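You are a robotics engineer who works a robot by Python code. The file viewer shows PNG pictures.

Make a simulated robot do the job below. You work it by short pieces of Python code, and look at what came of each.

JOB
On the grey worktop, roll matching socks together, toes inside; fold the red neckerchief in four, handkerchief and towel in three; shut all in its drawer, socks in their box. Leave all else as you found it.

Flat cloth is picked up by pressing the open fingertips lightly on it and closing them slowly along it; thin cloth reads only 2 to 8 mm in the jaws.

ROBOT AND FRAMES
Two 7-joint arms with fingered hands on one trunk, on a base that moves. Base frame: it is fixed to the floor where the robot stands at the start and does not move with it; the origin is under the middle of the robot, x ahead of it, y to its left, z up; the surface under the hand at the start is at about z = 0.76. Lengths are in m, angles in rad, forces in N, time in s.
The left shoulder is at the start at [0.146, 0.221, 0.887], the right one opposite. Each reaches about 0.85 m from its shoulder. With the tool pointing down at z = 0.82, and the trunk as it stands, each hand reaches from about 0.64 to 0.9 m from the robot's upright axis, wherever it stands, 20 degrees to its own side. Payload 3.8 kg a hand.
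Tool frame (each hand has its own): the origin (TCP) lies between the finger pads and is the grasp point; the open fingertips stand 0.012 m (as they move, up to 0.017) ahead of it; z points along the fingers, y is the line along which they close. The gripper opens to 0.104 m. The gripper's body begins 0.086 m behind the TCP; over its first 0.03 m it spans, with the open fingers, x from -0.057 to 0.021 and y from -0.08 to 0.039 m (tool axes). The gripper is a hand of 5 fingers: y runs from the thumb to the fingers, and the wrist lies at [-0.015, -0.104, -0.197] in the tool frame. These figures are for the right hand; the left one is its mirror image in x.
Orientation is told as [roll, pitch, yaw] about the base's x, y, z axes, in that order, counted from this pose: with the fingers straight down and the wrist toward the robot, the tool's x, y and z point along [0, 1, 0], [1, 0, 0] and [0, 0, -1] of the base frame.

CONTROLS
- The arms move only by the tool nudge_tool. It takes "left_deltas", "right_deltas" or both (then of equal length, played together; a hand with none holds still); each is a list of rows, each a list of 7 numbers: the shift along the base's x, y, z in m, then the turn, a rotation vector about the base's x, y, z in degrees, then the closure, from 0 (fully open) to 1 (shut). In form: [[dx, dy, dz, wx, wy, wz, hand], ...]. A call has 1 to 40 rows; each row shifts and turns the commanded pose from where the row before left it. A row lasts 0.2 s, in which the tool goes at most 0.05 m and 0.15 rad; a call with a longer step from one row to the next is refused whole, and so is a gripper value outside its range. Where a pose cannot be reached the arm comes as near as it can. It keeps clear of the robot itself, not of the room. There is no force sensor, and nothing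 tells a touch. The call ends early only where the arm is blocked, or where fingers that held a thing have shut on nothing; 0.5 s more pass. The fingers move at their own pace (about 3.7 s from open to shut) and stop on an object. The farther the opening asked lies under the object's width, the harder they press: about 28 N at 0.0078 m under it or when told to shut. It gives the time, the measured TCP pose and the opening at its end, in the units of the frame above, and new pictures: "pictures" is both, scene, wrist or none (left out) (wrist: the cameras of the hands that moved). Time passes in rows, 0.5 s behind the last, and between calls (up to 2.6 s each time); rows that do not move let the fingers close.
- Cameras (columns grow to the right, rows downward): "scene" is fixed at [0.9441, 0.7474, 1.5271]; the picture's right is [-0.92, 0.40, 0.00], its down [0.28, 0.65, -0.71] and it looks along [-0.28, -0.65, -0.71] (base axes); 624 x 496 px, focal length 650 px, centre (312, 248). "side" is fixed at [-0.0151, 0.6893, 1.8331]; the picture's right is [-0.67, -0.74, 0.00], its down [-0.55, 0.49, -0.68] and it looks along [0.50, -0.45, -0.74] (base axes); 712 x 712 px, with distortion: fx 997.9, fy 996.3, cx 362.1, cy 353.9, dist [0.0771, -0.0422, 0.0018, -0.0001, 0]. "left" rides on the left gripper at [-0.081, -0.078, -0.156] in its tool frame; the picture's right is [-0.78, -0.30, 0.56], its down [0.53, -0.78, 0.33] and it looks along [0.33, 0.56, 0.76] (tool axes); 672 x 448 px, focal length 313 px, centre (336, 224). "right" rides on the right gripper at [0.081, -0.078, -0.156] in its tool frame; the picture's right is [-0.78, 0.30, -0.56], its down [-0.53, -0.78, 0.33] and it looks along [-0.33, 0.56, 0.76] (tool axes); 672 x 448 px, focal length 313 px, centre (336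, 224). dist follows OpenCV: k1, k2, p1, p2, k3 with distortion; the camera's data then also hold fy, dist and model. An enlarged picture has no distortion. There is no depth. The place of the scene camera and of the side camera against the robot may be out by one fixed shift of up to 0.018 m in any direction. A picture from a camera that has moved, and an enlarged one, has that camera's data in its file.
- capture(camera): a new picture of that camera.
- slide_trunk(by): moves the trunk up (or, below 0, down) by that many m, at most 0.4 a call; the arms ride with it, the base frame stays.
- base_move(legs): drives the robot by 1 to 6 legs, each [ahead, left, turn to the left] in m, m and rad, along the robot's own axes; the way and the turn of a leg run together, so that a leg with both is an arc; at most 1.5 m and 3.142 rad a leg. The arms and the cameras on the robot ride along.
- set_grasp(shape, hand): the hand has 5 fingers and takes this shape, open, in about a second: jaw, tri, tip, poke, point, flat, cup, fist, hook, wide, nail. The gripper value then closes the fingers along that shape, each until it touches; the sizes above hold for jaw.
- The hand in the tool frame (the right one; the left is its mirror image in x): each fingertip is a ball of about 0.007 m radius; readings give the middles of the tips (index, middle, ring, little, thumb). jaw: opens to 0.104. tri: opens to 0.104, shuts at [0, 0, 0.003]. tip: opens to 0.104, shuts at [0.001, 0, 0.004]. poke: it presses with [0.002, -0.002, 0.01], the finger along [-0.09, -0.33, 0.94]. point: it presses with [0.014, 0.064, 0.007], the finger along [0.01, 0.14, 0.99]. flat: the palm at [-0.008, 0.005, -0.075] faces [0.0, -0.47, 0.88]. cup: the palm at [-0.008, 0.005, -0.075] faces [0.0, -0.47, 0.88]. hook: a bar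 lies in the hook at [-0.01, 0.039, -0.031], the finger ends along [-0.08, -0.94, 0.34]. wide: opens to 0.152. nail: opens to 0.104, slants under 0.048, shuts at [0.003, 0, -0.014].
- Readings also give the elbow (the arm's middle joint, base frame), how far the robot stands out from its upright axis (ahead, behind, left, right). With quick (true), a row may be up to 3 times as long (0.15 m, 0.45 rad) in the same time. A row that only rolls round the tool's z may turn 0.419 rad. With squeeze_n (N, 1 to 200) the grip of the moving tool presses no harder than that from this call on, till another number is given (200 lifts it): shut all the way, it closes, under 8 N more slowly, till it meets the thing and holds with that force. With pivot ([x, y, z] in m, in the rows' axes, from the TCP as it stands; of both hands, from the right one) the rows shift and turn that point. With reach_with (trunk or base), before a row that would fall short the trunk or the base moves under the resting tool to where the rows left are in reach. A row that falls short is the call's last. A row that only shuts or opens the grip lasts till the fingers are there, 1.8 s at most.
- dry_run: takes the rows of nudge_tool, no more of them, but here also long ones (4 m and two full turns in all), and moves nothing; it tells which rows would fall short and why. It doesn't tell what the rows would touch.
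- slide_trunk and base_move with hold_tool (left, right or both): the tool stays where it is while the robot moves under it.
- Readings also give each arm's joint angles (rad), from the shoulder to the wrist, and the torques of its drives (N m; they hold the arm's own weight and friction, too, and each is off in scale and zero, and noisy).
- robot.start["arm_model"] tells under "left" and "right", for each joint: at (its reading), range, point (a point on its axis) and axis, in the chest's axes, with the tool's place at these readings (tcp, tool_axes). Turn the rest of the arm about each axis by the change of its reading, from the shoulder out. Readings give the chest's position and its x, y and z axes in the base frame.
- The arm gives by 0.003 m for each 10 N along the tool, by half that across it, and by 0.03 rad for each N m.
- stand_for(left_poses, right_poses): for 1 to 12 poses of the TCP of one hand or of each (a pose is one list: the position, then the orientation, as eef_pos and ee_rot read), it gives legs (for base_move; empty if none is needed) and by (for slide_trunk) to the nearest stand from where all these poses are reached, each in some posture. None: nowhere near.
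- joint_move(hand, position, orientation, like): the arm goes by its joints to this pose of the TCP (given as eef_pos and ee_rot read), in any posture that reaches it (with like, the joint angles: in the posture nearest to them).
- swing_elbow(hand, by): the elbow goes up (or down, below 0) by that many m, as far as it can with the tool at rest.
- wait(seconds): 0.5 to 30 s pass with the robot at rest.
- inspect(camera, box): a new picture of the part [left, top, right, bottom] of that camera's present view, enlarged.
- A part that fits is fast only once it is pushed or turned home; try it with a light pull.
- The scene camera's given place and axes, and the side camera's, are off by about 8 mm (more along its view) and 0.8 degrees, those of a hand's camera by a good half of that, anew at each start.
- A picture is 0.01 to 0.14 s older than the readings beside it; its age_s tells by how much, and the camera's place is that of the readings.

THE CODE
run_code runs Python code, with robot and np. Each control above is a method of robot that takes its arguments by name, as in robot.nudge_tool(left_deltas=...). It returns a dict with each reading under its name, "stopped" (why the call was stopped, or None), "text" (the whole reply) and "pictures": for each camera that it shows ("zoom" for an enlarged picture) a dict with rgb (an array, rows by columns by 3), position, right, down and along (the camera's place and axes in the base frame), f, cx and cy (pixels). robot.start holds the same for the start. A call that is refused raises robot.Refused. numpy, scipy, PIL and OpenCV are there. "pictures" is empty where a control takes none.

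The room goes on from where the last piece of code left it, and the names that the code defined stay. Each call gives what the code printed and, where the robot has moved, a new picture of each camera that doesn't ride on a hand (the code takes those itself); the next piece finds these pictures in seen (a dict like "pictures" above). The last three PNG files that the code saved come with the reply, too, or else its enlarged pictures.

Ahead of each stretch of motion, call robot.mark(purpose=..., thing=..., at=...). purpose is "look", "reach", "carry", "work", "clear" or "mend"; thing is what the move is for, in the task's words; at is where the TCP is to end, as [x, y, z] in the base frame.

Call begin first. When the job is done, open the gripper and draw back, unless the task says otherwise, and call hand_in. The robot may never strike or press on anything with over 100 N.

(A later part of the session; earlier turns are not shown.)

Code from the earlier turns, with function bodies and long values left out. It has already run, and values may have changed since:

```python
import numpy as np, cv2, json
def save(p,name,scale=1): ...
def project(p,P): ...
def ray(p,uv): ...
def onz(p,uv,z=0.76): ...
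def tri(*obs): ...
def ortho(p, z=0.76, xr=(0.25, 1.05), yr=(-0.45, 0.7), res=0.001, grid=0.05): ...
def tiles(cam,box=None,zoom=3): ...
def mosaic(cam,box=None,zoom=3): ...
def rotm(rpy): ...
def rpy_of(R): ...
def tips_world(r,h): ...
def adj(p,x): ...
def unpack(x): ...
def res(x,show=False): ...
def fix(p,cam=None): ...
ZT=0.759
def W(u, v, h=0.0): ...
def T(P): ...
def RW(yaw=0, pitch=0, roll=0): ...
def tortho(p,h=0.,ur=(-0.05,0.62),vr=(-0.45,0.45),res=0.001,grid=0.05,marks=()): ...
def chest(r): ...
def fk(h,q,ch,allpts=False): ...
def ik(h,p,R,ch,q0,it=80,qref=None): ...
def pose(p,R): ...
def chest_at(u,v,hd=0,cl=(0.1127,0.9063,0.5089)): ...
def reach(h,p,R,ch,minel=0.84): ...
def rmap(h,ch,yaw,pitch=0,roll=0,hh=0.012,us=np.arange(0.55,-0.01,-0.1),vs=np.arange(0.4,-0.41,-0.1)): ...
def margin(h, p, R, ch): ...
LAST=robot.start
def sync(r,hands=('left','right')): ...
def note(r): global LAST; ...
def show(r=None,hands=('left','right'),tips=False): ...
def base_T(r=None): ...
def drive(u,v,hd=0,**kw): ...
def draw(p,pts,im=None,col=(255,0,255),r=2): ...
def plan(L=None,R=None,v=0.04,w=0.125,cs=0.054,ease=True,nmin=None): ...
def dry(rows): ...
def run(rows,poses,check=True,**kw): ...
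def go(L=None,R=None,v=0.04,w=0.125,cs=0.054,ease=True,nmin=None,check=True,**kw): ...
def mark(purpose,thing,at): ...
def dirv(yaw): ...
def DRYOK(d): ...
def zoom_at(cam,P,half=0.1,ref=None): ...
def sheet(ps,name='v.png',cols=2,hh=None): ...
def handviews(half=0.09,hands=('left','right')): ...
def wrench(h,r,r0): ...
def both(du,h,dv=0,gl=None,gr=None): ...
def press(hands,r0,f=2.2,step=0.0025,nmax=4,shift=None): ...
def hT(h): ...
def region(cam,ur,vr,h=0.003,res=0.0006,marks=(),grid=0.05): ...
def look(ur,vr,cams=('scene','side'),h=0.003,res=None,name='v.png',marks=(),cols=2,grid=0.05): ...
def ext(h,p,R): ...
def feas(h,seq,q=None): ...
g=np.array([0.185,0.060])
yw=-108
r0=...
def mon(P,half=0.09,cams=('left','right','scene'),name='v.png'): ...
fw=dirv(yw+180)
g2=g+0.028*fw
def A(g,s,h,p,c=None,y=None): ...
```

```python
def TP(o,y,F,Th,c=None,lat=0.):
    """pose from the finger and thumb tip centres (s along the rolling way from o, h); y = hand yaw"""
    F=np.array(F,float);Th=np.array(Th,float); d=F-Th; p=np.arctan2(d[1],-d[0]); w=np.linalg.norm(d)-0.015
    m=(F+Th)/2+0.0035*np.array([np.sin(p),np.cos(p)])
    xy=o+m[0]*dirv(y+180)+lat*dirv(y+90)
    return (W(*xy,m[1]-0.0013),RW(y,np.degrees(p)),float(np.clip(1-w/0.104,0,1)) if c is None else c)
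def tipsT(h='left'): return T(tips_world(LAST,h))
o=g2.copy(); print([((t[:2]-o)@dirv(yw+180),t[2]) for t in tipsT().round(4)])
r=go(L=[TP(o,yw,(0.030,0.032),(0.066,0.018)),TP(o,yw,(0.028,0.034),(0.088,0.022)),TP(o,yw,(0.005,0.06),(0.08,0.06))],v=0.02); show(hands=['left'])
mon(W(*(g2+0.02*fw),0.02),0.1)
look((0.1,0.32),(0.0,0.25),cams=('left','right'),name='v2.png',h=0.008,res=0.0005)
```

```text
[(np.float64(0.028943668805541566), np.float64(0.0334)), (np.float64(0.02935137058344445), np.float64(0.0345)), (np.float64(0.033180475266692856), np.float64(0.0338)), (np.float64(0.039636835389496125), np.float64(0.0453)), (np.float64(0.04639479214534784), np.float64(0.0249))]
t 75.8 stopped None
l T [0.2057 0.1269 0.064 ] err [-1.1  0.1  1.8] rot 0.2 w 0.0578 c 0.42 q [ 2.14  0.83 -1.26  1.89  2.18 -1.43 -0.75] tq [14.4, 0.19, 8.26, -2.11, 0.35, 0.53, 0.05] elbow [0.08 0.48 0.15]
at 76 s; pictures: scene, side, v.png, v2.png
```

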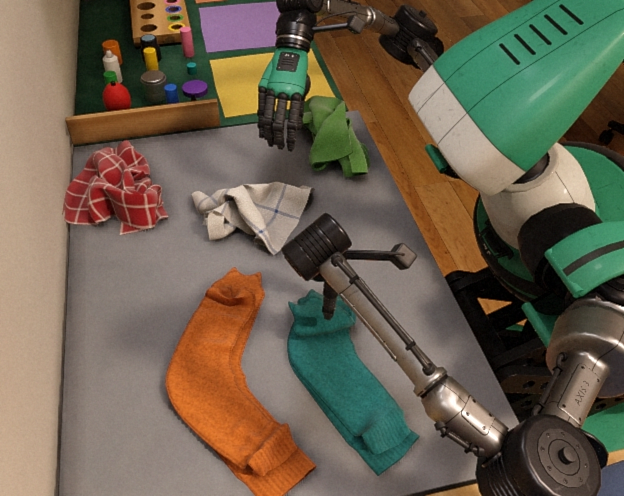

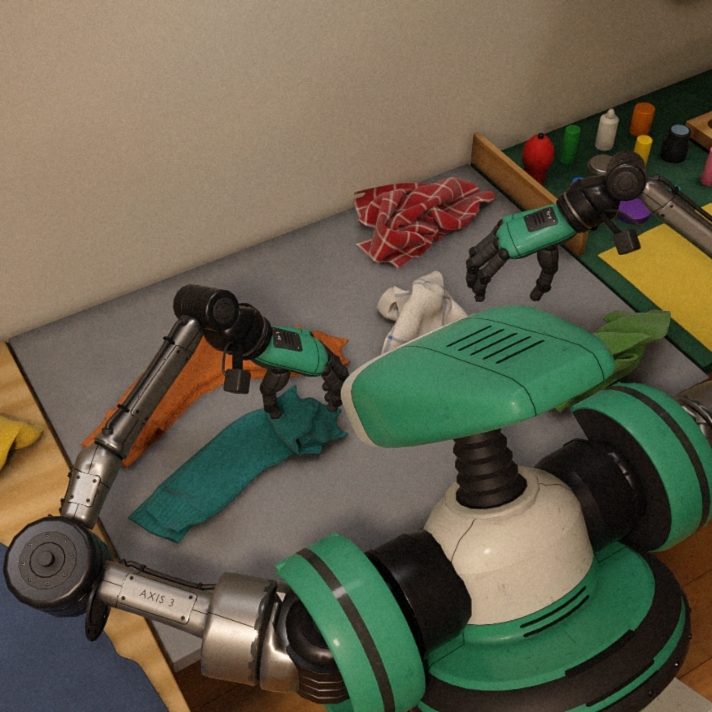

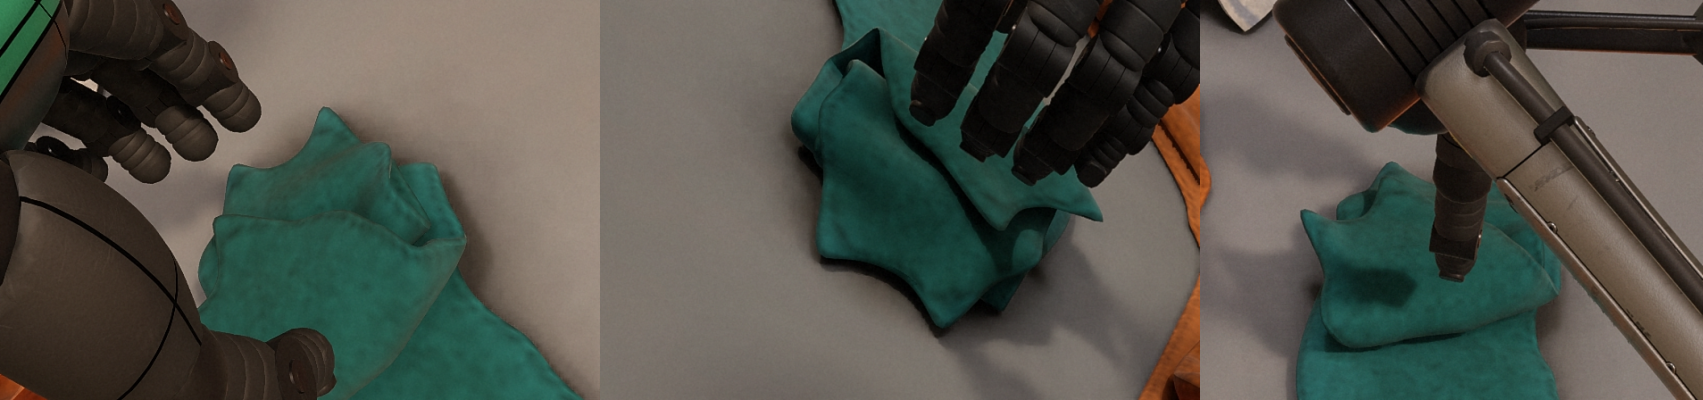

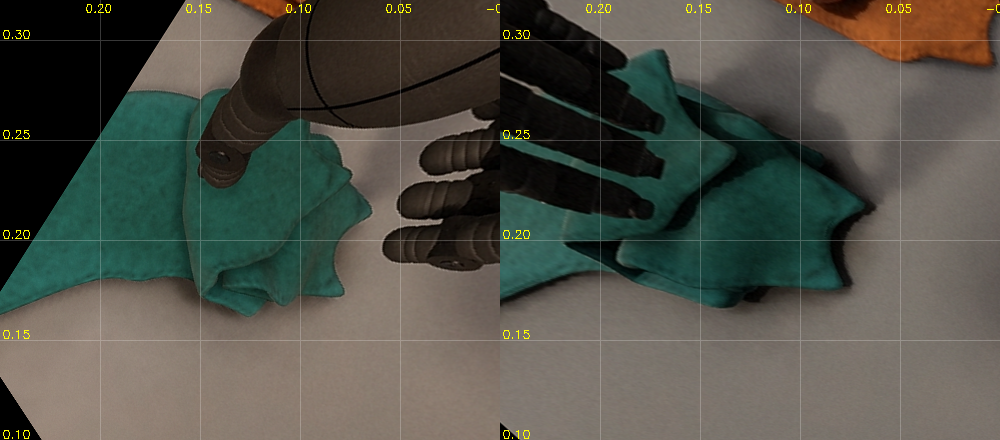

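```python
def mon(P,half=0.09,cams=('left','right','scene'),name='v.png',hh=440):
    global MV,MX
    MV=[zoom_at(c,P,half) for c in cams]; sheet(MV,name,cols=len(cams),hh=hh)
    x=0;MX=[]
    for p in MV:
        s=hh/p['rgb'].shape[0]; w=int(p['rgb'].shape[1]*s); MX.append((x,x+w,s)); x+=w
def mpix(uv):
    for p,(a,b,s) in zip(MV,MX):
        if a<=uv[0]<b: return p,((uv[0]-a)/s,uv[1]/s)
def mtri(*uvs):
    X,e=tri(*[mpix(uv) for uv in uvs]); return T(X),e
def monz(uv,h=0.003): p,q=mpix(uv); return T(onz(p,q,ZT+h))
mon(W(0.215,0.115,0.015),0.075,cams=('left','right','side'))
```

```text
at 76 s; pictures: v.png
```

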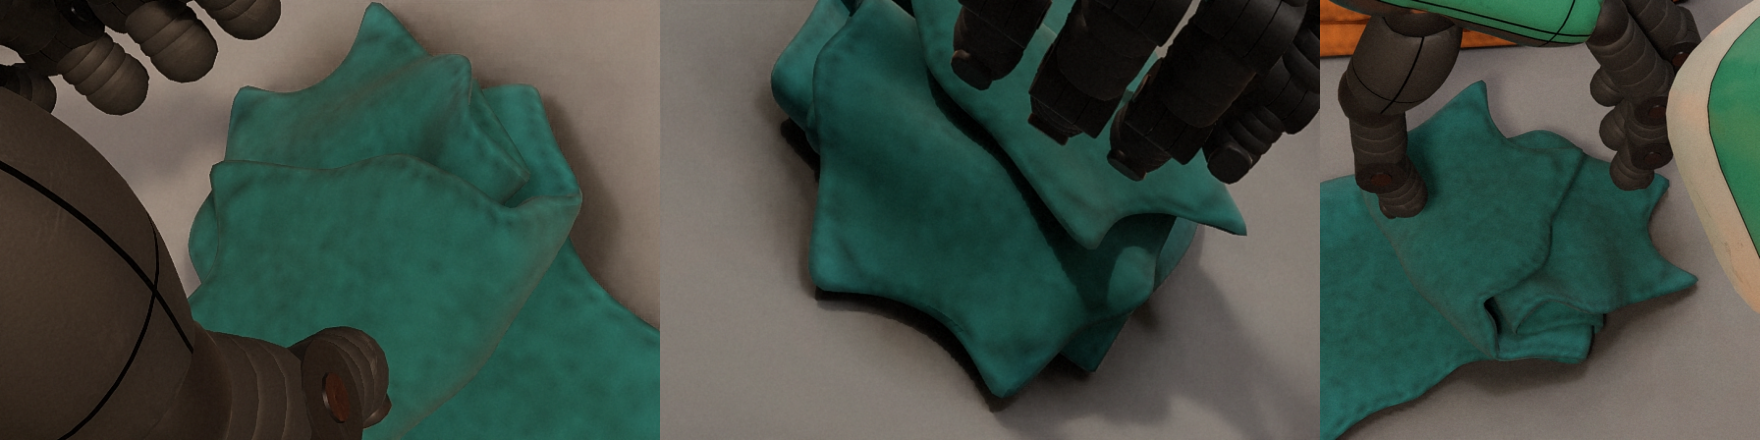

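```python
print('bottom near horn',mtri((374,4),(818,283),(1696,277)))
print('bottom far horn',mtri((240,89),(1000,396),(1669,181)))
print('bottom notch',mtri((322,80),(935,314),(1649,232)))
print('top near horn',mtri((214,163),(1091,247),(1582,151)))
print('top far horn',mtri((1246,234),(1483,81)))
print('rear fold near end',mtri((532,88),(775,85),(1590,350)))
print('ridge near end',mtri((581,200),(1497,355)))
print(tipsT())
```

```text
bottom near horn (array([0.1744, 0.0794, 0.0076]), [0.0014, 0.0028, 0.0017])
bottom far horn (array([0.2148, 0.0658, 0.0087]), [0.0012, 0.0028, 0.002])
bottom notch (array([0.1986, 0.0831, 0.0087]), [0.0028, 0.0042, 0.0017])
top near horn (array([0.2244, 0.0936, 0.0333]), [0.0022, 0.0041, 0.0027])
top far horn (array([0.2632, 0.1115, 0.042 ]), [0.0028, 0.0028])
rear fold near end (array([0.1627, 0.1282, 0.0133]), [0.0007, 0.0025, 0.0019])
ridge near end (array([0.1713, 0.1558, 0.0189]), [0.0015, 0.0015])
[[0.1884 0.0935 0.0594]
 [0.2048 0.0881 0.06  ]
 [0.2204 0.0832 0.0641]
 [0.2335 0.0772 0.0759]
 [0.2185 0.1632 0.0608]]
at 76 s; pictures: none, as the robot has not moved
```

```python
o=np.array([0.206,0.115]); yw=-108
mark('mend','toes of the teal socks, to start the roll anew',W(0.2,0.1,0.03))
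r0=go(L=[TP(o,yw,(-0.062,0.035),(0.012,0.064)),TP(o,yw,(-0.060,0.0065),(0.010,0.041)),TP(o,yw,(-0.024,0.0060),(0.018,0.037))],v=[0.02,0.012,0.01],cs=0.04); show(hands=['left'],tips=True)
mon(W(0.21,0.1,0.015),0.075,cams=('left','right','side'),hh=400)
```

```text
t 78.9 stopped None
l T [0.2029 0.1095 0.0259] err [-1.6 -0.3  2.9] rot 0.5 w 0.0365 c 0.64 q [ 2.35  0.48 -1.51  1.87  1.87 -1.66 -0.47] tq [14.08, 0.09, 6.18, -2.3, -0.12, -0.28, 0.08] elbow [0.13 0.39 0.21]
   tips [[-0.0064, 0.0237, 0.004], [0.0118, 0.0261, 0.0038], [0.0282, 0.0264, 0.0002], [0.043, 0.0289, -0.0126], [0.0003, -0.0256, 0.0033]] low [0.0018 0.0005 0.0031 0.012  0.0313]
at 79 s; pictures: scene, side, v.png
```

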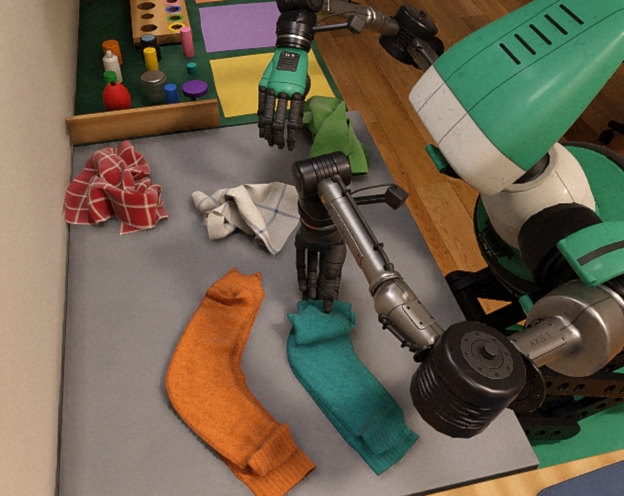

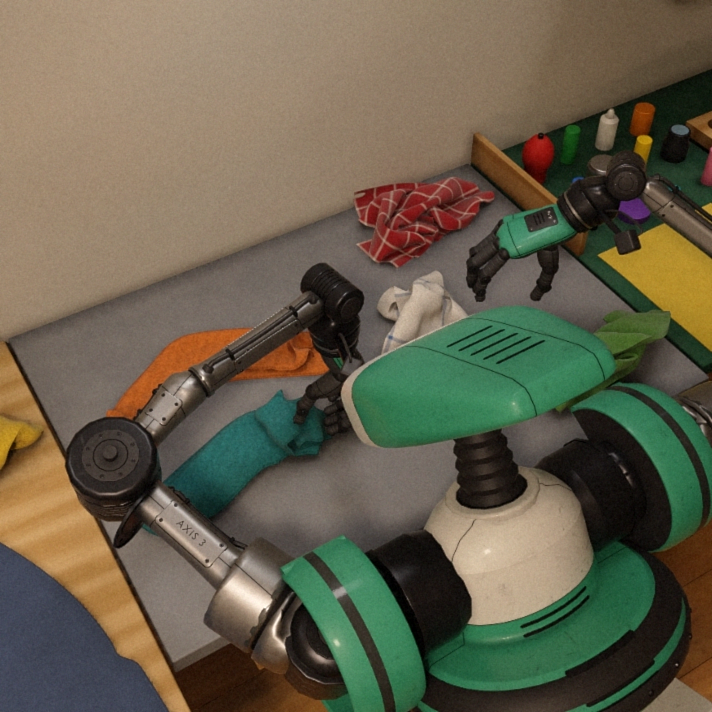

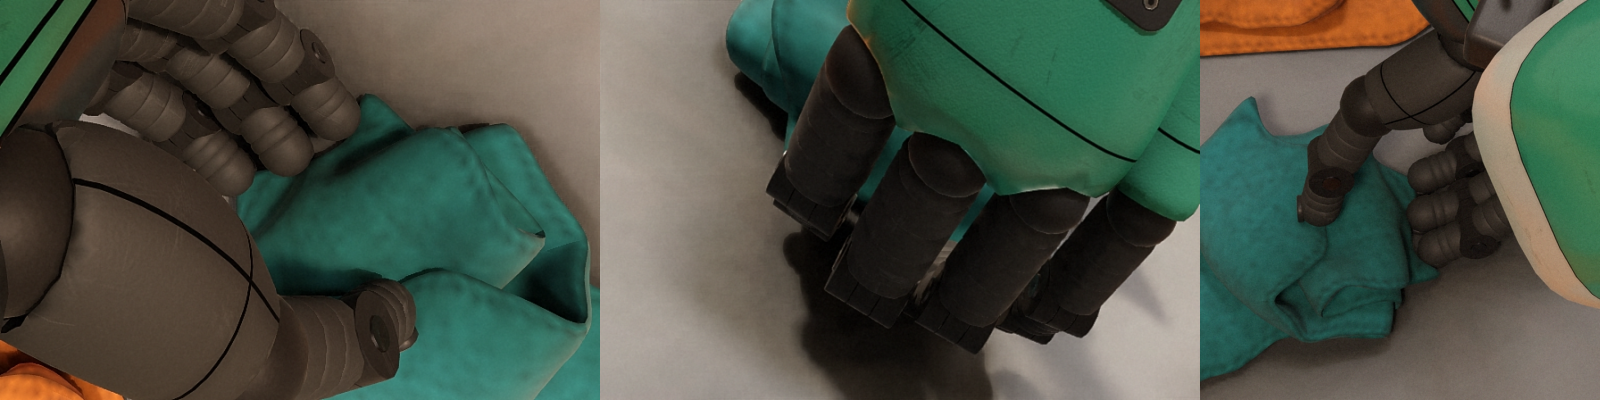

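```python
r=go(L=[TP(o,yw,(-0.018,0.021),(0.022,0.033)),TP(o,yw,(-0.004,0.028),(0.014,0.032)),(None,None,1.0)],v=0.01,cs=0.04,check=False); show(hands=['left'],tips=True)
mon(W(0.21,0.11,0.02),0.075,cams=('left','right','side'),hh=400)
```

```text
t 81.7 stopped None
l T [0.2066 0.1192 0.0336] err [-0.7  0.2  1.5] rot 0.3 w 0.0103 c 1.00 q [ 2.21  0.73 -1.36  1.92  2.02 -1.47 -0.65] tq [15.58, -1.12, 8.04, -2.17, 0.17, 0.19, 0.09] elbow [0.1  0.46 0.17]
   tips [[-0.0053, 0.0097, 0.0028], [0.0109, 0.0105, 0.0037], [0.0281, 0.0074, -0.0001], [0.0431, 0.0087, -0.0119], [-0.0016, -0.005, 0.0009]] low [0.0217 0.0207 0.0252 0.0364 0.0268]
at 82 s; pictures: scene, side, v.png
```

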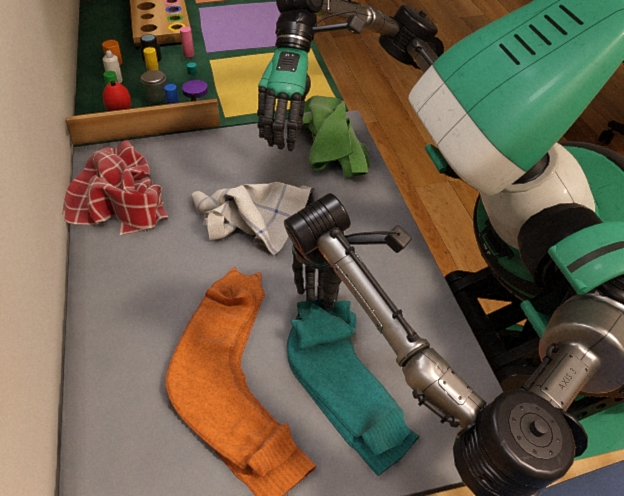

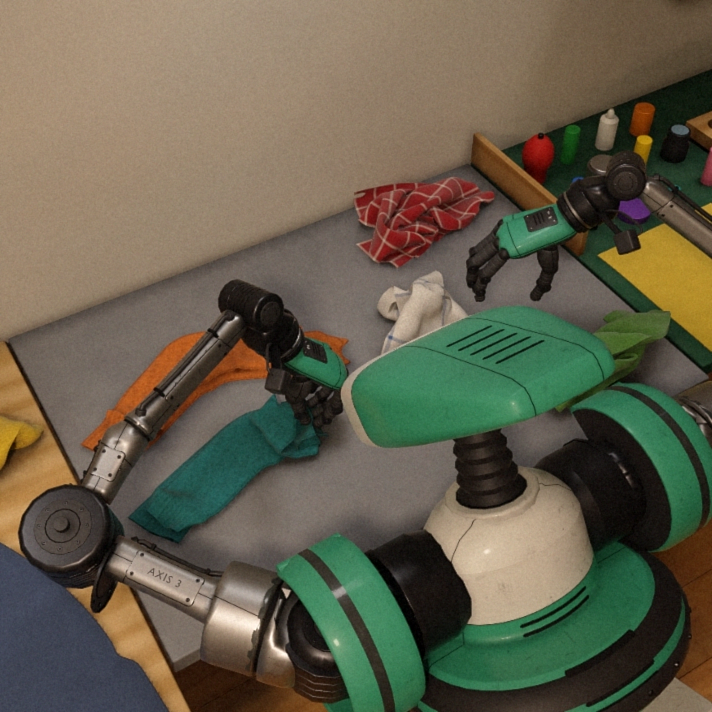

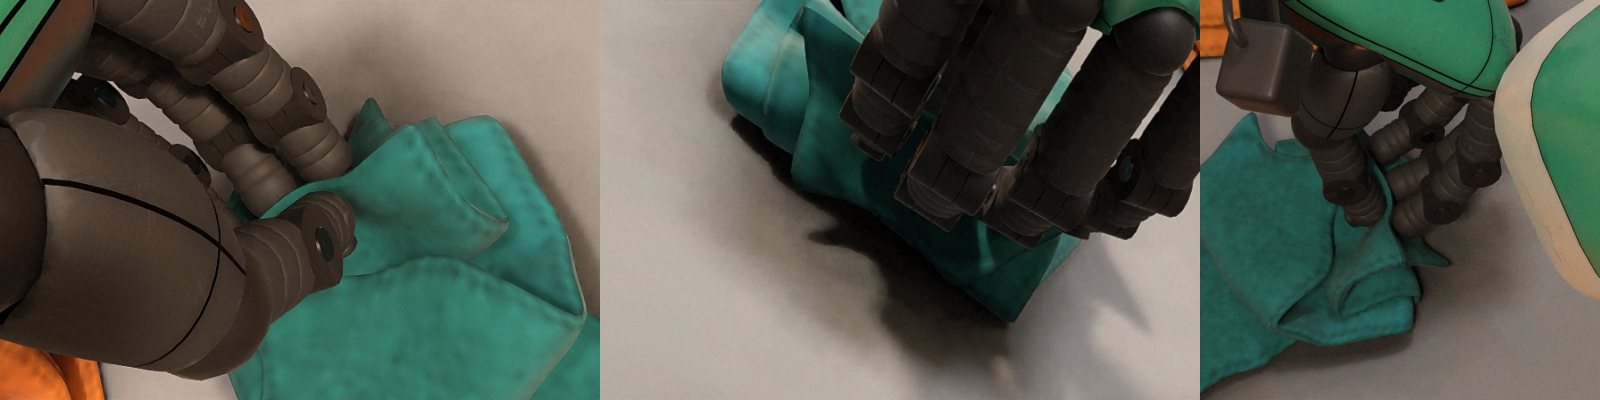

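```python
r=go(L=[A(o,-0.02,0.075,-12),A(o,-0.06,0.075,-15),A(o,-0.085,0.045,-15)],v=0.02); show(hands=['left'])
mon(W(0.2,0.08,0.02),0.1,cams=('left','right','scene'),hh=400)
```

```text
t 83.7 stopped None
l T [0.1786 0.0344 0.0464] err [-1.1  0.5  1.4] rot 0.3 w 0.0046 c 1.00 q [ 2.29  0.47 -1.4   1.86  2.   -1.42 -0.46] tq [14.96, -0.66, 8.05, -2.01, 0.03, 0.39, 0.13] elbow [0.13 0.39 0.19]
at 84 s; pictures: scene, side, v.png
```

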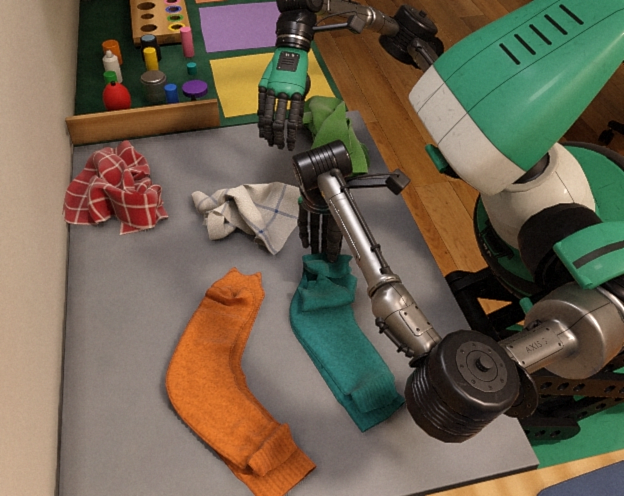

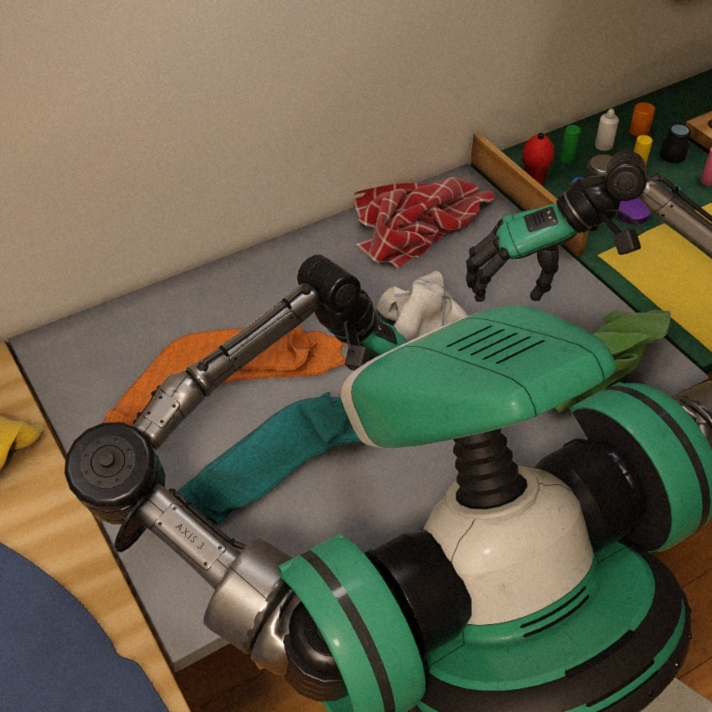

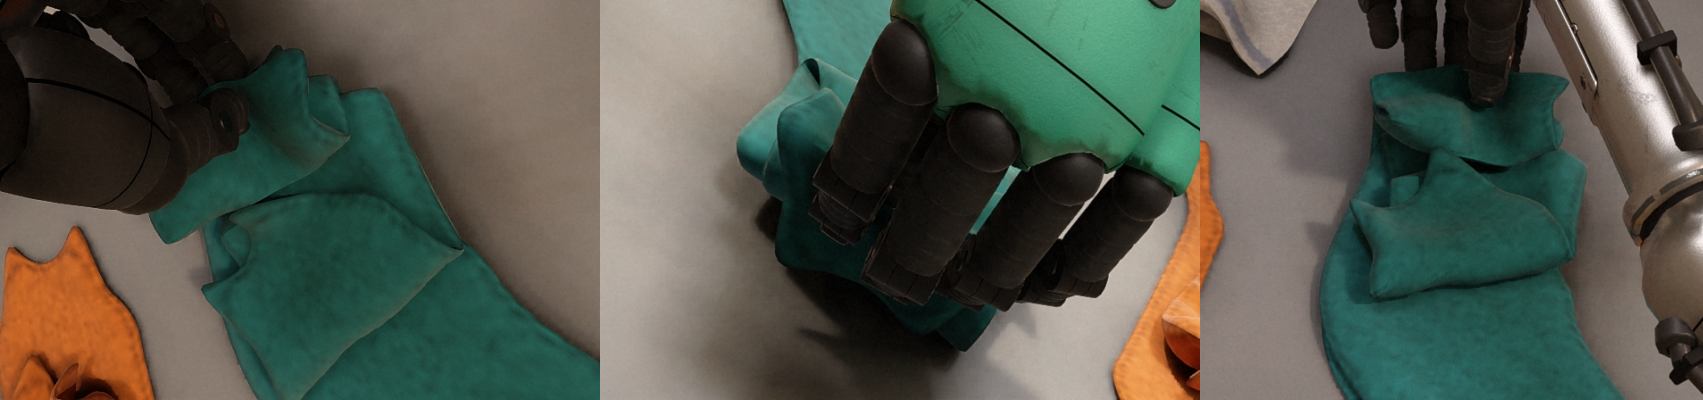

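```python
r=go(L=[A(o,-0.095,0.02,-5),A(o,-0.108,0.018,-2,0.65),A(o,-0.09,0.07,0,0.65),(W(0.2,0.2,0.07),RW(-85,0),0.75)],v=[0.015,0.015,0.025,0.04]); show(hands=['left'])
mon(W(0.19,0.06,0.015),0.11,cams=('left','right','scene'),hh=400)
look((0.08,0.32),(-0.06,0.36),cams=('scene','left'),name='v2.png',h=0.008)
```

```text
t 87.9 stopped None
l T [0.1985 0.2001 0.0718] err [-1.5  0.4  1.8] rot 0.3 w 0.0277 c 0.75 q [ 2.17  1.16 -1.24  2.08  2.13 -1.34 -0.5 ] tq [11.43, -0.87, 7.16, -2.43, 0.09, 0.47, 0.11] elbow [0.01 0.54 0.15]
at 88 s; pictures: scene, side, v.png, v2.png
```

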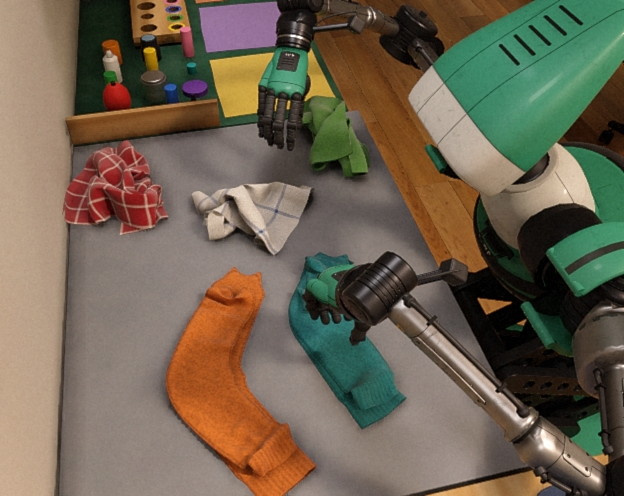

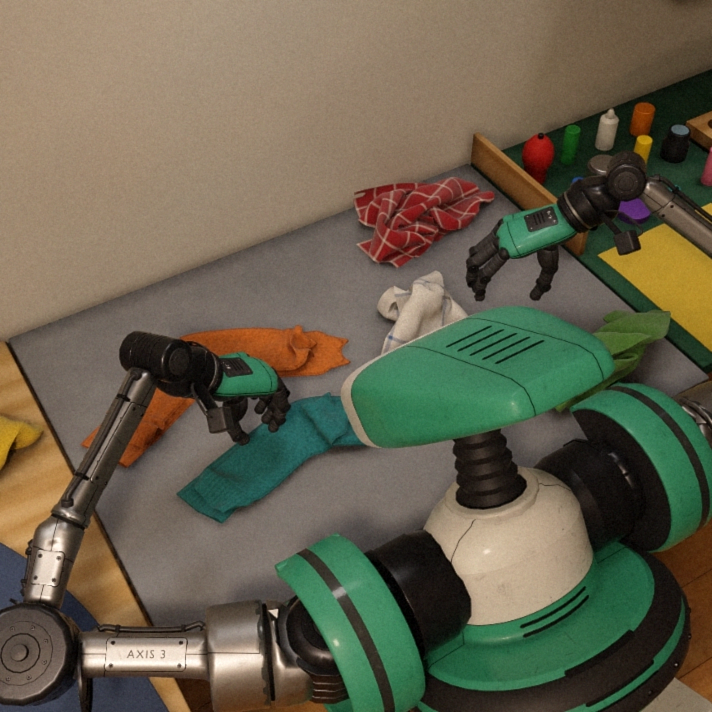

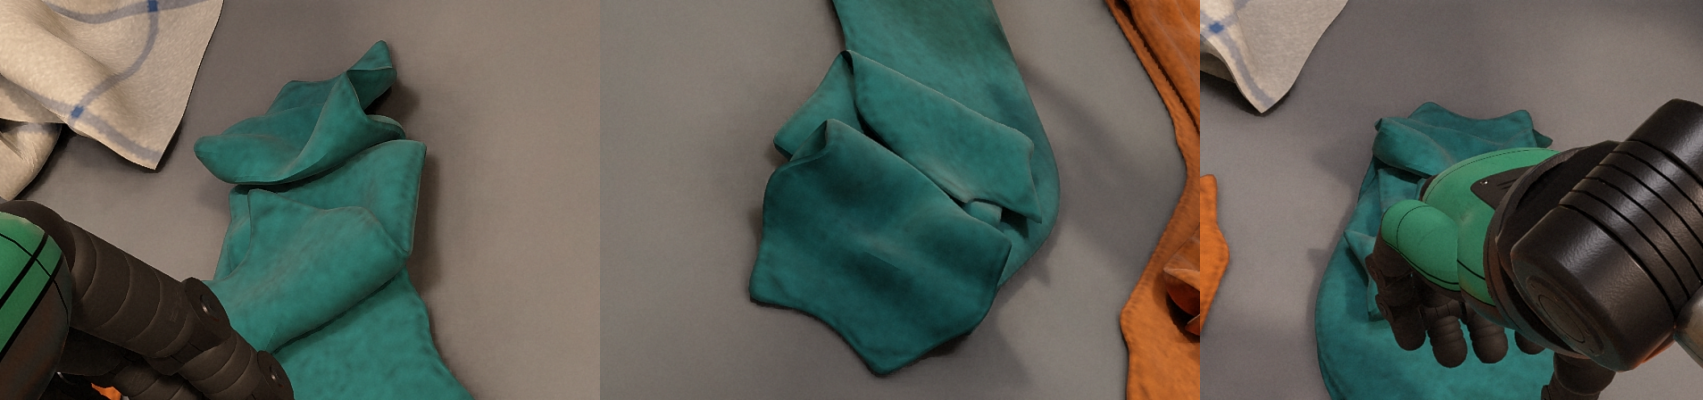

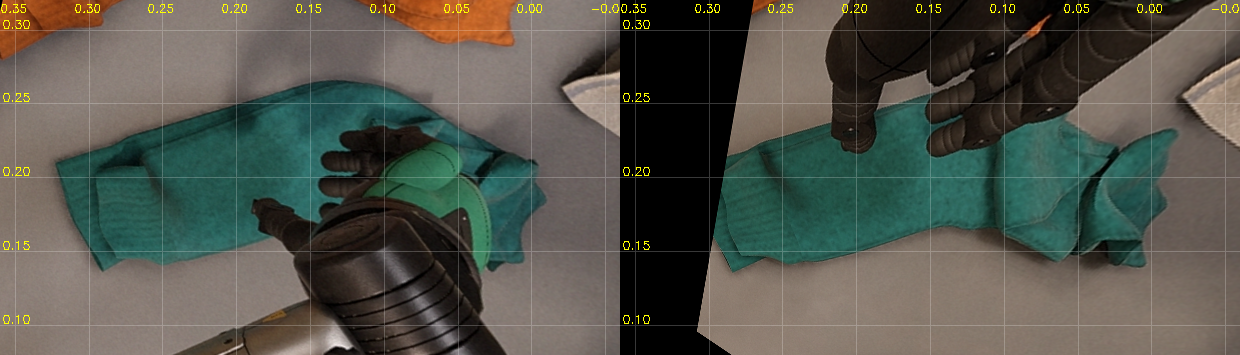

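```python
print('top near horn',mtri((250,190),(968,203)),'bottom near horn',mtri((383,41),(752,300)),'bottom far horn',mtri((290,80),(878,375)),'ridge',mtri((345,73),(830,120)))
mark('mend','smooth the teal toes flat',W(0.15,-0.08,0.013))
r0=go(L=[(W(0.196,0.205,0.04),),(W(0.196,0.205,0.024),)],R=[(W(0.178,-0.03,0.06),RW(72,8),0.9),(W(0.172,-0.006,0.03),)],v=[0.04,0.015],cs=0.06)
r=go(L=[(W(0.196,0.205,0.007),)],R=[(W(0.172,-0.004,0.011),)],v=0.008,check=False); print(wrench('left',r,r0),wrench('right',r,r0)); show()
mon(W(0.18,0.03,0.015),0.1,cams=('left','right','scene'),hh=360)
```

```text
top near horn (array([0.205 , 0.0537, 0.0301]), [0.003, 0.003]) bottom near horn (array([0.1418, 0.0008, 0.0037]), [0.0016, 0.0016]) bottom far horn (array([ 0.183 , -0.0153,  0.0046]), [0.0017, 0.0017]) ridge (array([0.1518, 0.0506, 0.0425]), [0.0013, 0.0013])
[ 0.0877  1.7672 13.2937] [-0.7211 -2.2097  6.2101]
t 92.3 stopped None
l T [0.195  0.2047 0.0141] err [-1.  -0.2  7.1] rot 0.5 w 0.0266 c 0.75 q [ 2.05  1.24 -1.28  2.17  2.04 -1.24 -0.57] tq [7.39, -0.68, 2.56, -0.81, -0.32, -0.29, 0.05] elbow [-0.01  0.55  0.13]
r T [ 0.1703 -0.0043  0.0147] err [-1.7  0.   3.7] rot 0.1 w 0.0087 c 0.90 q [ 1.81  1.18 -1.06  2.39  1.74 -1.04 -0.05] tq [8.59, 0.91, 4.41, -0.87, -0.08, 0.39, -0.1] elbow [ 0.01 -0.42  0.11]
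at 93 s; pictures: scene, side, v.png
```

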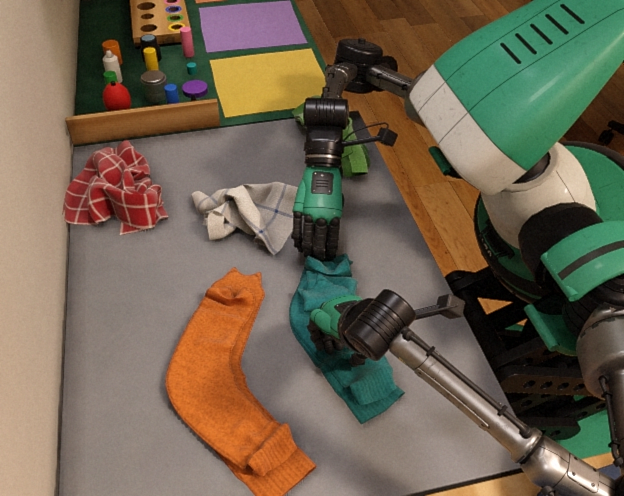

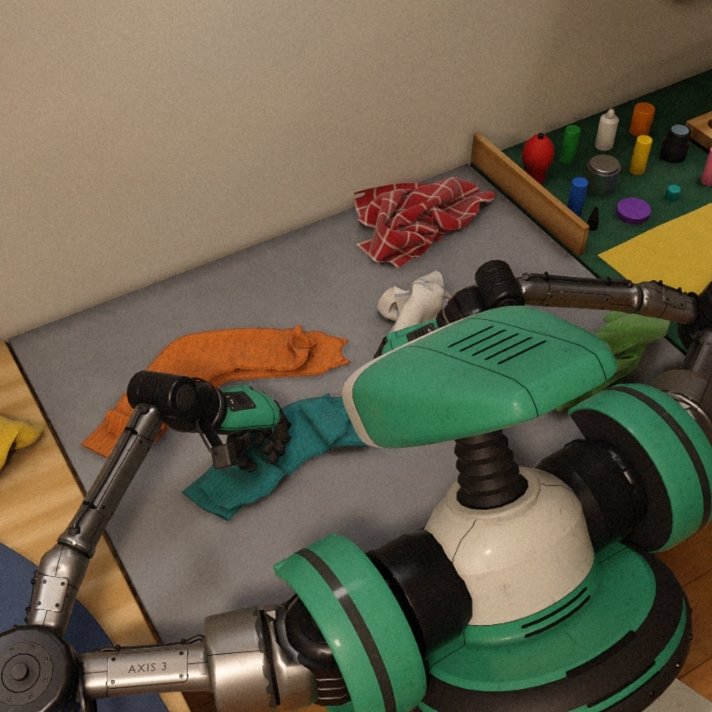

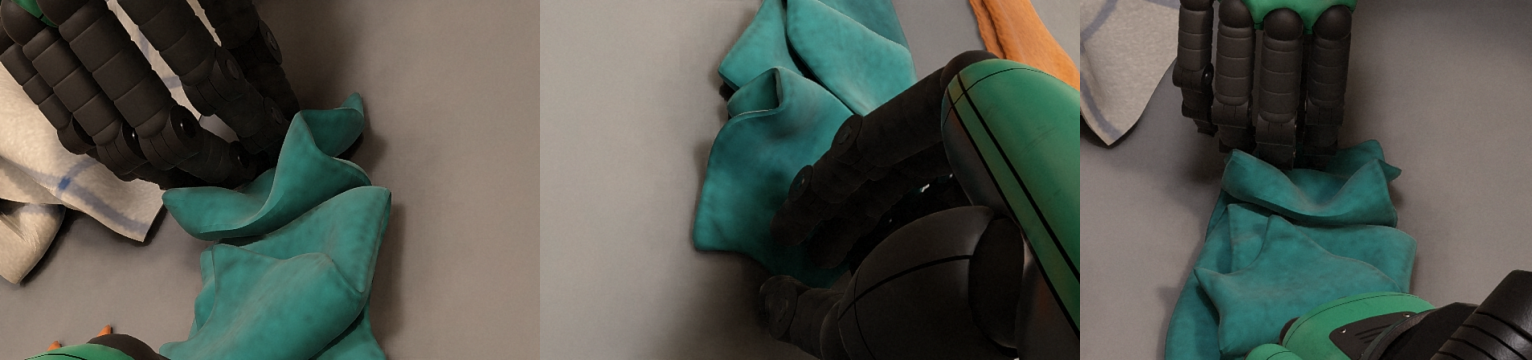

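```python
r=go(R=[(W(0.168,-0.016,0.012),),(W(0.148,-0.078,0.012),),(W(0.15,-0.07,0.05),),(W(0.2,0.05,0.065),RW(72,15)),(W(0.21,0.074,0.05),)],v=[0.012,0.018,0.025,0.04,0.02]); show(hands=['right'])
mon(W(0.18,0.02,0.015),0.12,cams=('left','right','scene'),hh=360)
```

```text
t 96.6 stopped None
r T [0.2091 0.0741 0.0508] err [-0.9  0.2  0.8] rot 0.3 w 0.0087 c 0.90 q [ 1.92  0.9  -1.13  2.22  1.62 -0.98  0.09] tq [12.82, 0.36, 6.72, -1.08, -0.17, 0.82, -0.13] elbow [ 0.07 -0.37  0.11]
at 97 s; pictures: scene, side, v.png
```

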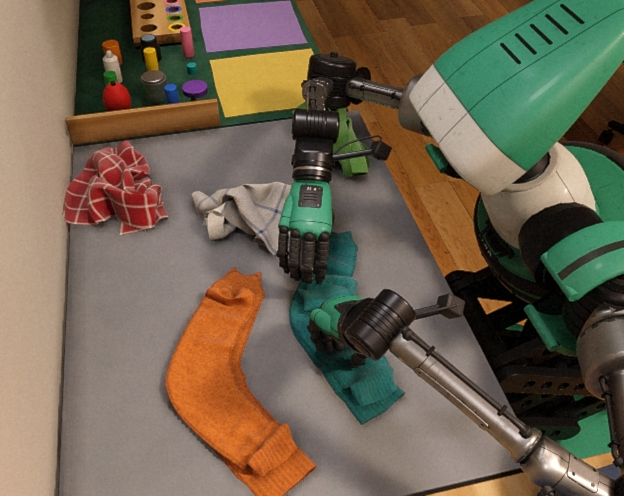

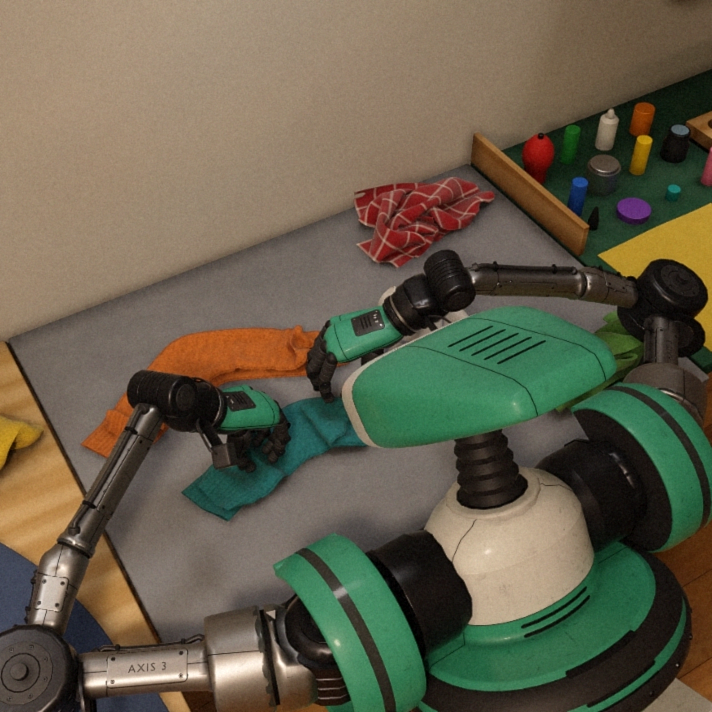

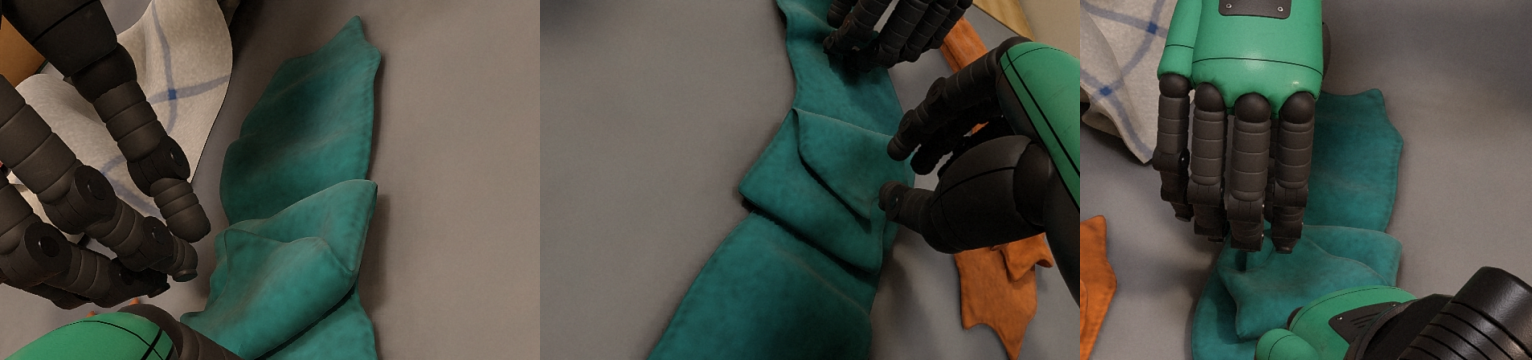

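```python
r0=go(R=[(W(0.208,0.072,0.032),RW(72,8))],v=0.012,check=False)
r=go(R=[(W(0.208,0.072,0.017),)],v=0.008,check=False); print(wrench('right',r,r0)); show(hands=['right'])
r=go(R=[(W(0.195,0.04,0.0155),),(W(0.18,0.01,0.0135),),(W(0.157,-0.045,0.013),)],v=0.015,check=False); print(wrench('right',r,r0))
mon(W(0.17,0.0,0.015),0.12,cams=('left','right','scene'),hh=360)
```

```text
[ 0.6167 -1.0955  3.8639]
t 98.0 stopped None
r T [0.2068 0.0717 0.0198] err [-1.3 -0.1  2.8] rot 0.4 w 0.0091 c 0.90 q [ 1.93  0.85 -1.19  2.2   1.57 -1.06  0.11] tq [10.92, 0.94, 5.04, -0.14, -0.19, 0.54, -0.17] elbow [ 0.08 -0.36  0.11]
[0.2551 0.2992 5.0956]
at 101 s; pictures: scene, side, v.png
```

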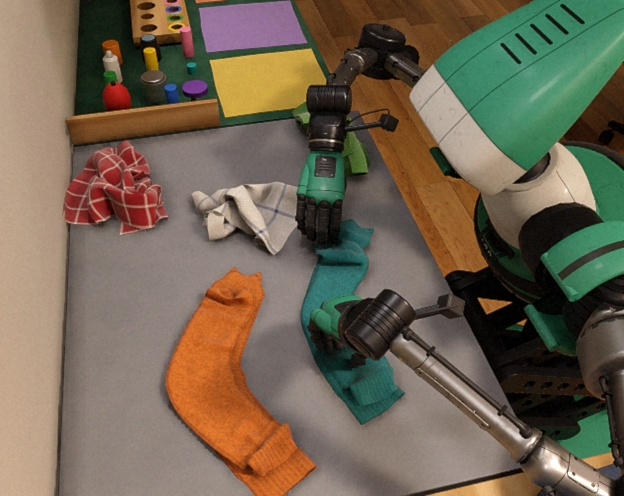

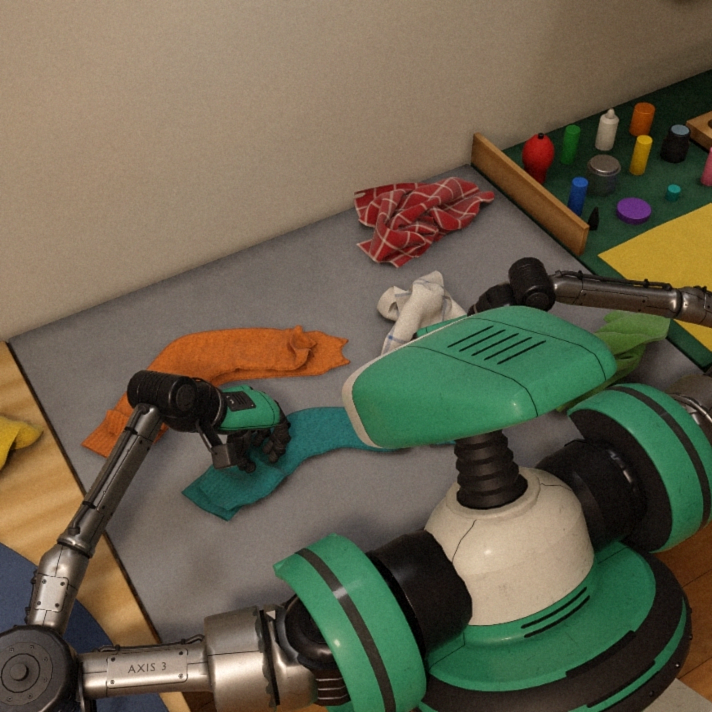

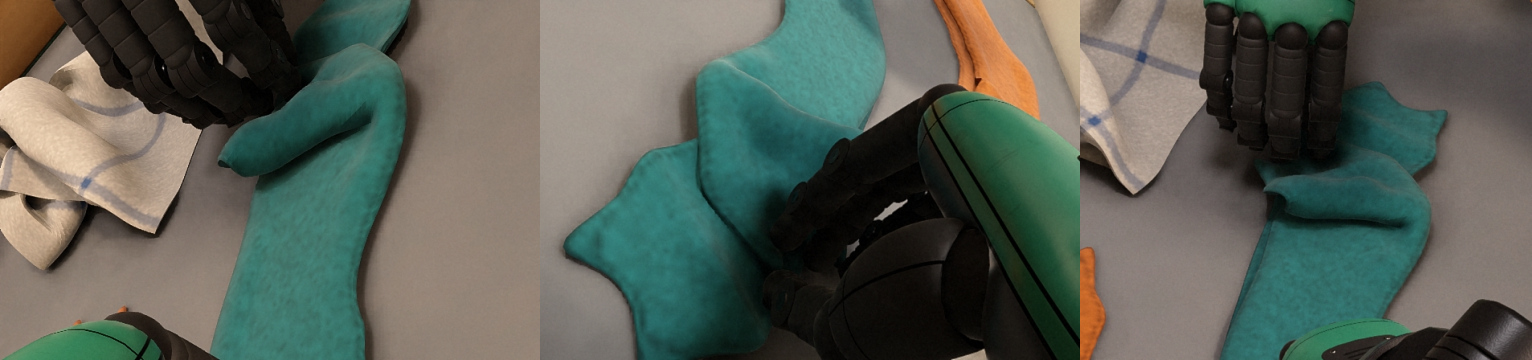

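```python
r=go(R=[(W(0.15,-0.085,0.0135),),(W(0.15,-0.095,0.05),),(W(0.15,-0.13,0.09),RW(72,5),0.55)],v=[0.012,0.025,0.035],check=False)
look((0.03,0.3),(-0.14,0.2),cams=('scene','right'),name='v2.png',h=0.006)
mon(W(0.15,-0.03,0.01),0.1,cams=('left','right','scene'),hh=360)
```

```text
at 104 s; pictures: scene, side, v2.png, v.png
```

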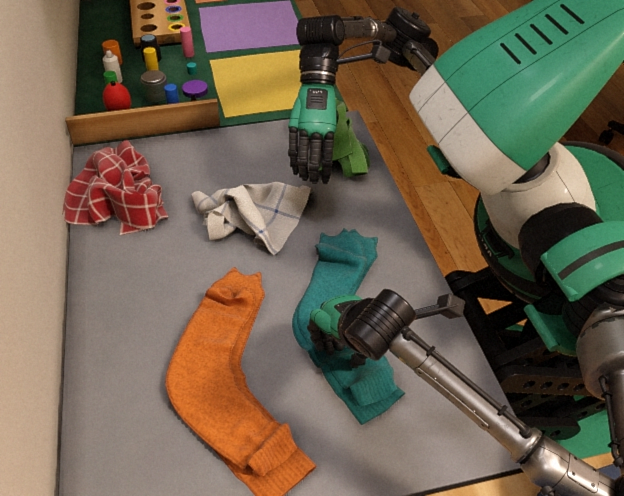

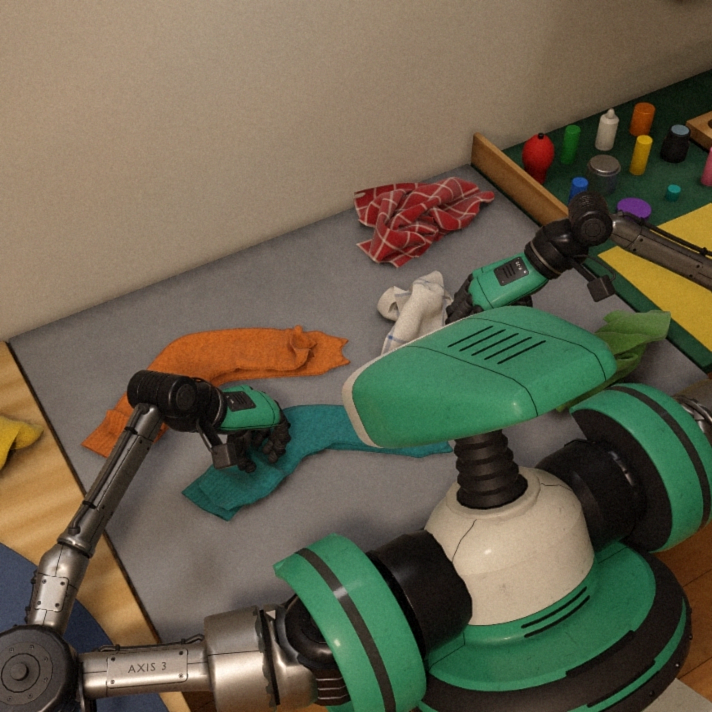

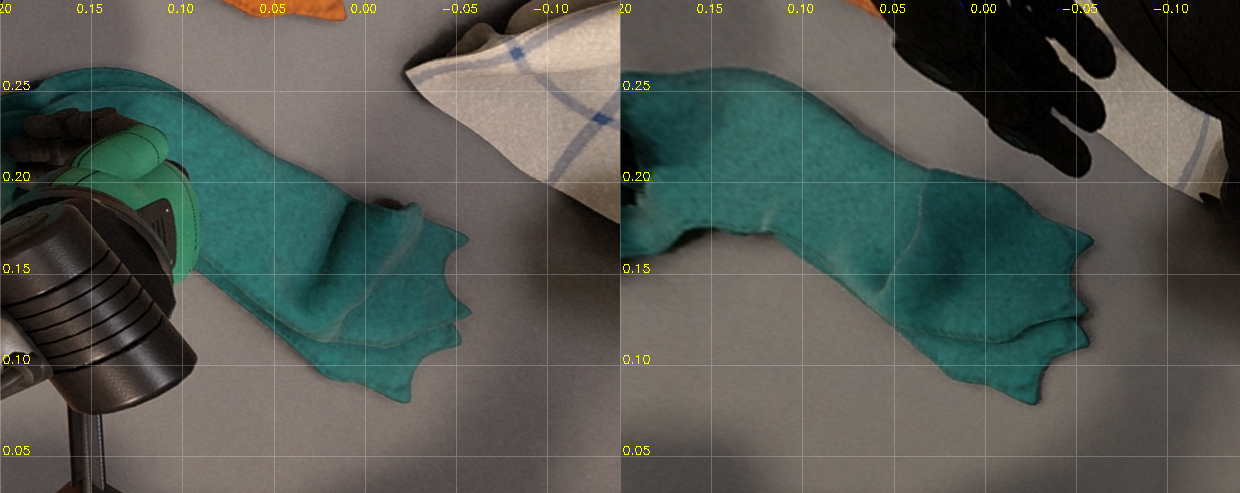

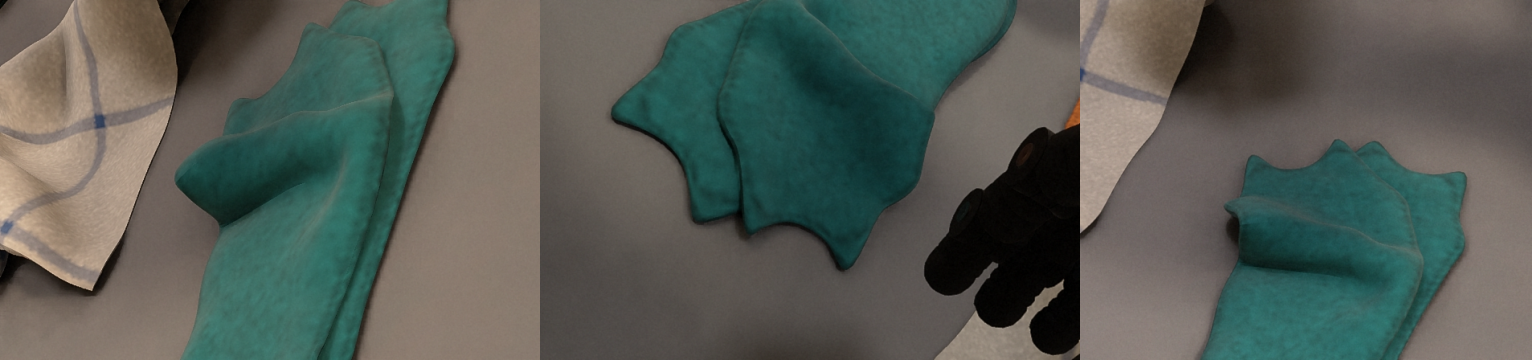

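```python
def RP(o,y,Th,F,c=None,lat=0.):
    """right hand facing the cuff: thumb and finger tip centres (s along yaw y from o, h)"""
    F=np.array(F,float);Th=np.array(Th,float); d=F-Th; p=np.arctan2(d[1],d[0]); w=np.linalg.norm(d)-0.015
    m=(F+Th)/2+0.0035*np.array([-np.sin(p),np.cos(p)])
    xy=o+m[0]*dirv(y)+lat*dirv(y+90)
    return (W(*xy,m[1]-0.001),RW(y,np.degrees(p)),float(np.clip(1-w/0.104,0,1)) if c is None else c)
def B(o,y,s,h,p,c=None,lat=0.): return (W(*(o+s*dirv(y)+lat*dirv(y+90)),h),RW(y,p),c)
o=np.array([0.127,-0.028]); yw=58
mark('work','roll the teal socks from the toes',W(0.16,0.1,0.03))
r0=go(R=[B(o,yw,0.03,0.06,1,0.44),B(o,yw,0.0365,0.026,1)],L=[(W(0.196,0.21,0.05),),(W(0.2,0.25,0.07),RW(-100,5))],v=[0.035,0.015])
r=go(R=[B(o,yw,0.0365,0.0115,1)],v=0.008,check=False); print(wrench('right',r,r0)); show()
r=go(R=[B(o,yw,0.058,0.0115,1,0.88),(None,None,1.0)],cs=0.045,check=False,squeeze_n=12); show(hands=['right'])
mon(W(0.15,0.02,0.02),0.09,cams=('left','right','scene'),hh=360)
```

```text
[-0.2113  0.0262  7.1279]
t 107.4 stopped None
l T [0.1989 0.2502 0.071 ] err [-1.1  0.4  1. ] rot 0.3 w 0.0262 c 0.75 q [ 2.1   1.23 -1.21  1.95  2.32 -1.49 -0.93] tq [11.49, -0.16, 7.82, -1.65, 0.4, 0.41, 0.08] elbow [-0.01  0.55  0.14]
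r T [0.1463 0.0038 0.0151] err [0.1 0.8 3.6] rot 0.4 w 0.0578 c 0.44 q [ 1.97  1.09 -1.14  2.5   1.54 -1.21  0.44] tq [8.1, 0.62, 3.31, -1.3, -0.23, -0.05, -0.15] elbow [ 0.03 -0.41  0.13]
t 110.9 stopped None
r T [0.1575 0.0215 0.0139] err [-0.2  0.3  2.4] rot 0.5 w 0.0125 c 1.00 q [ 1.97  1.   -1.16  2.45  1.49 -1.22  0.47] tq [9.3, 0.81, 3.91, -1.06, -0.33, 0.09, -0.16] elbow [ 0.05 -0.39  0.12]
at 111 s; pictures: scene, side, v.png
```

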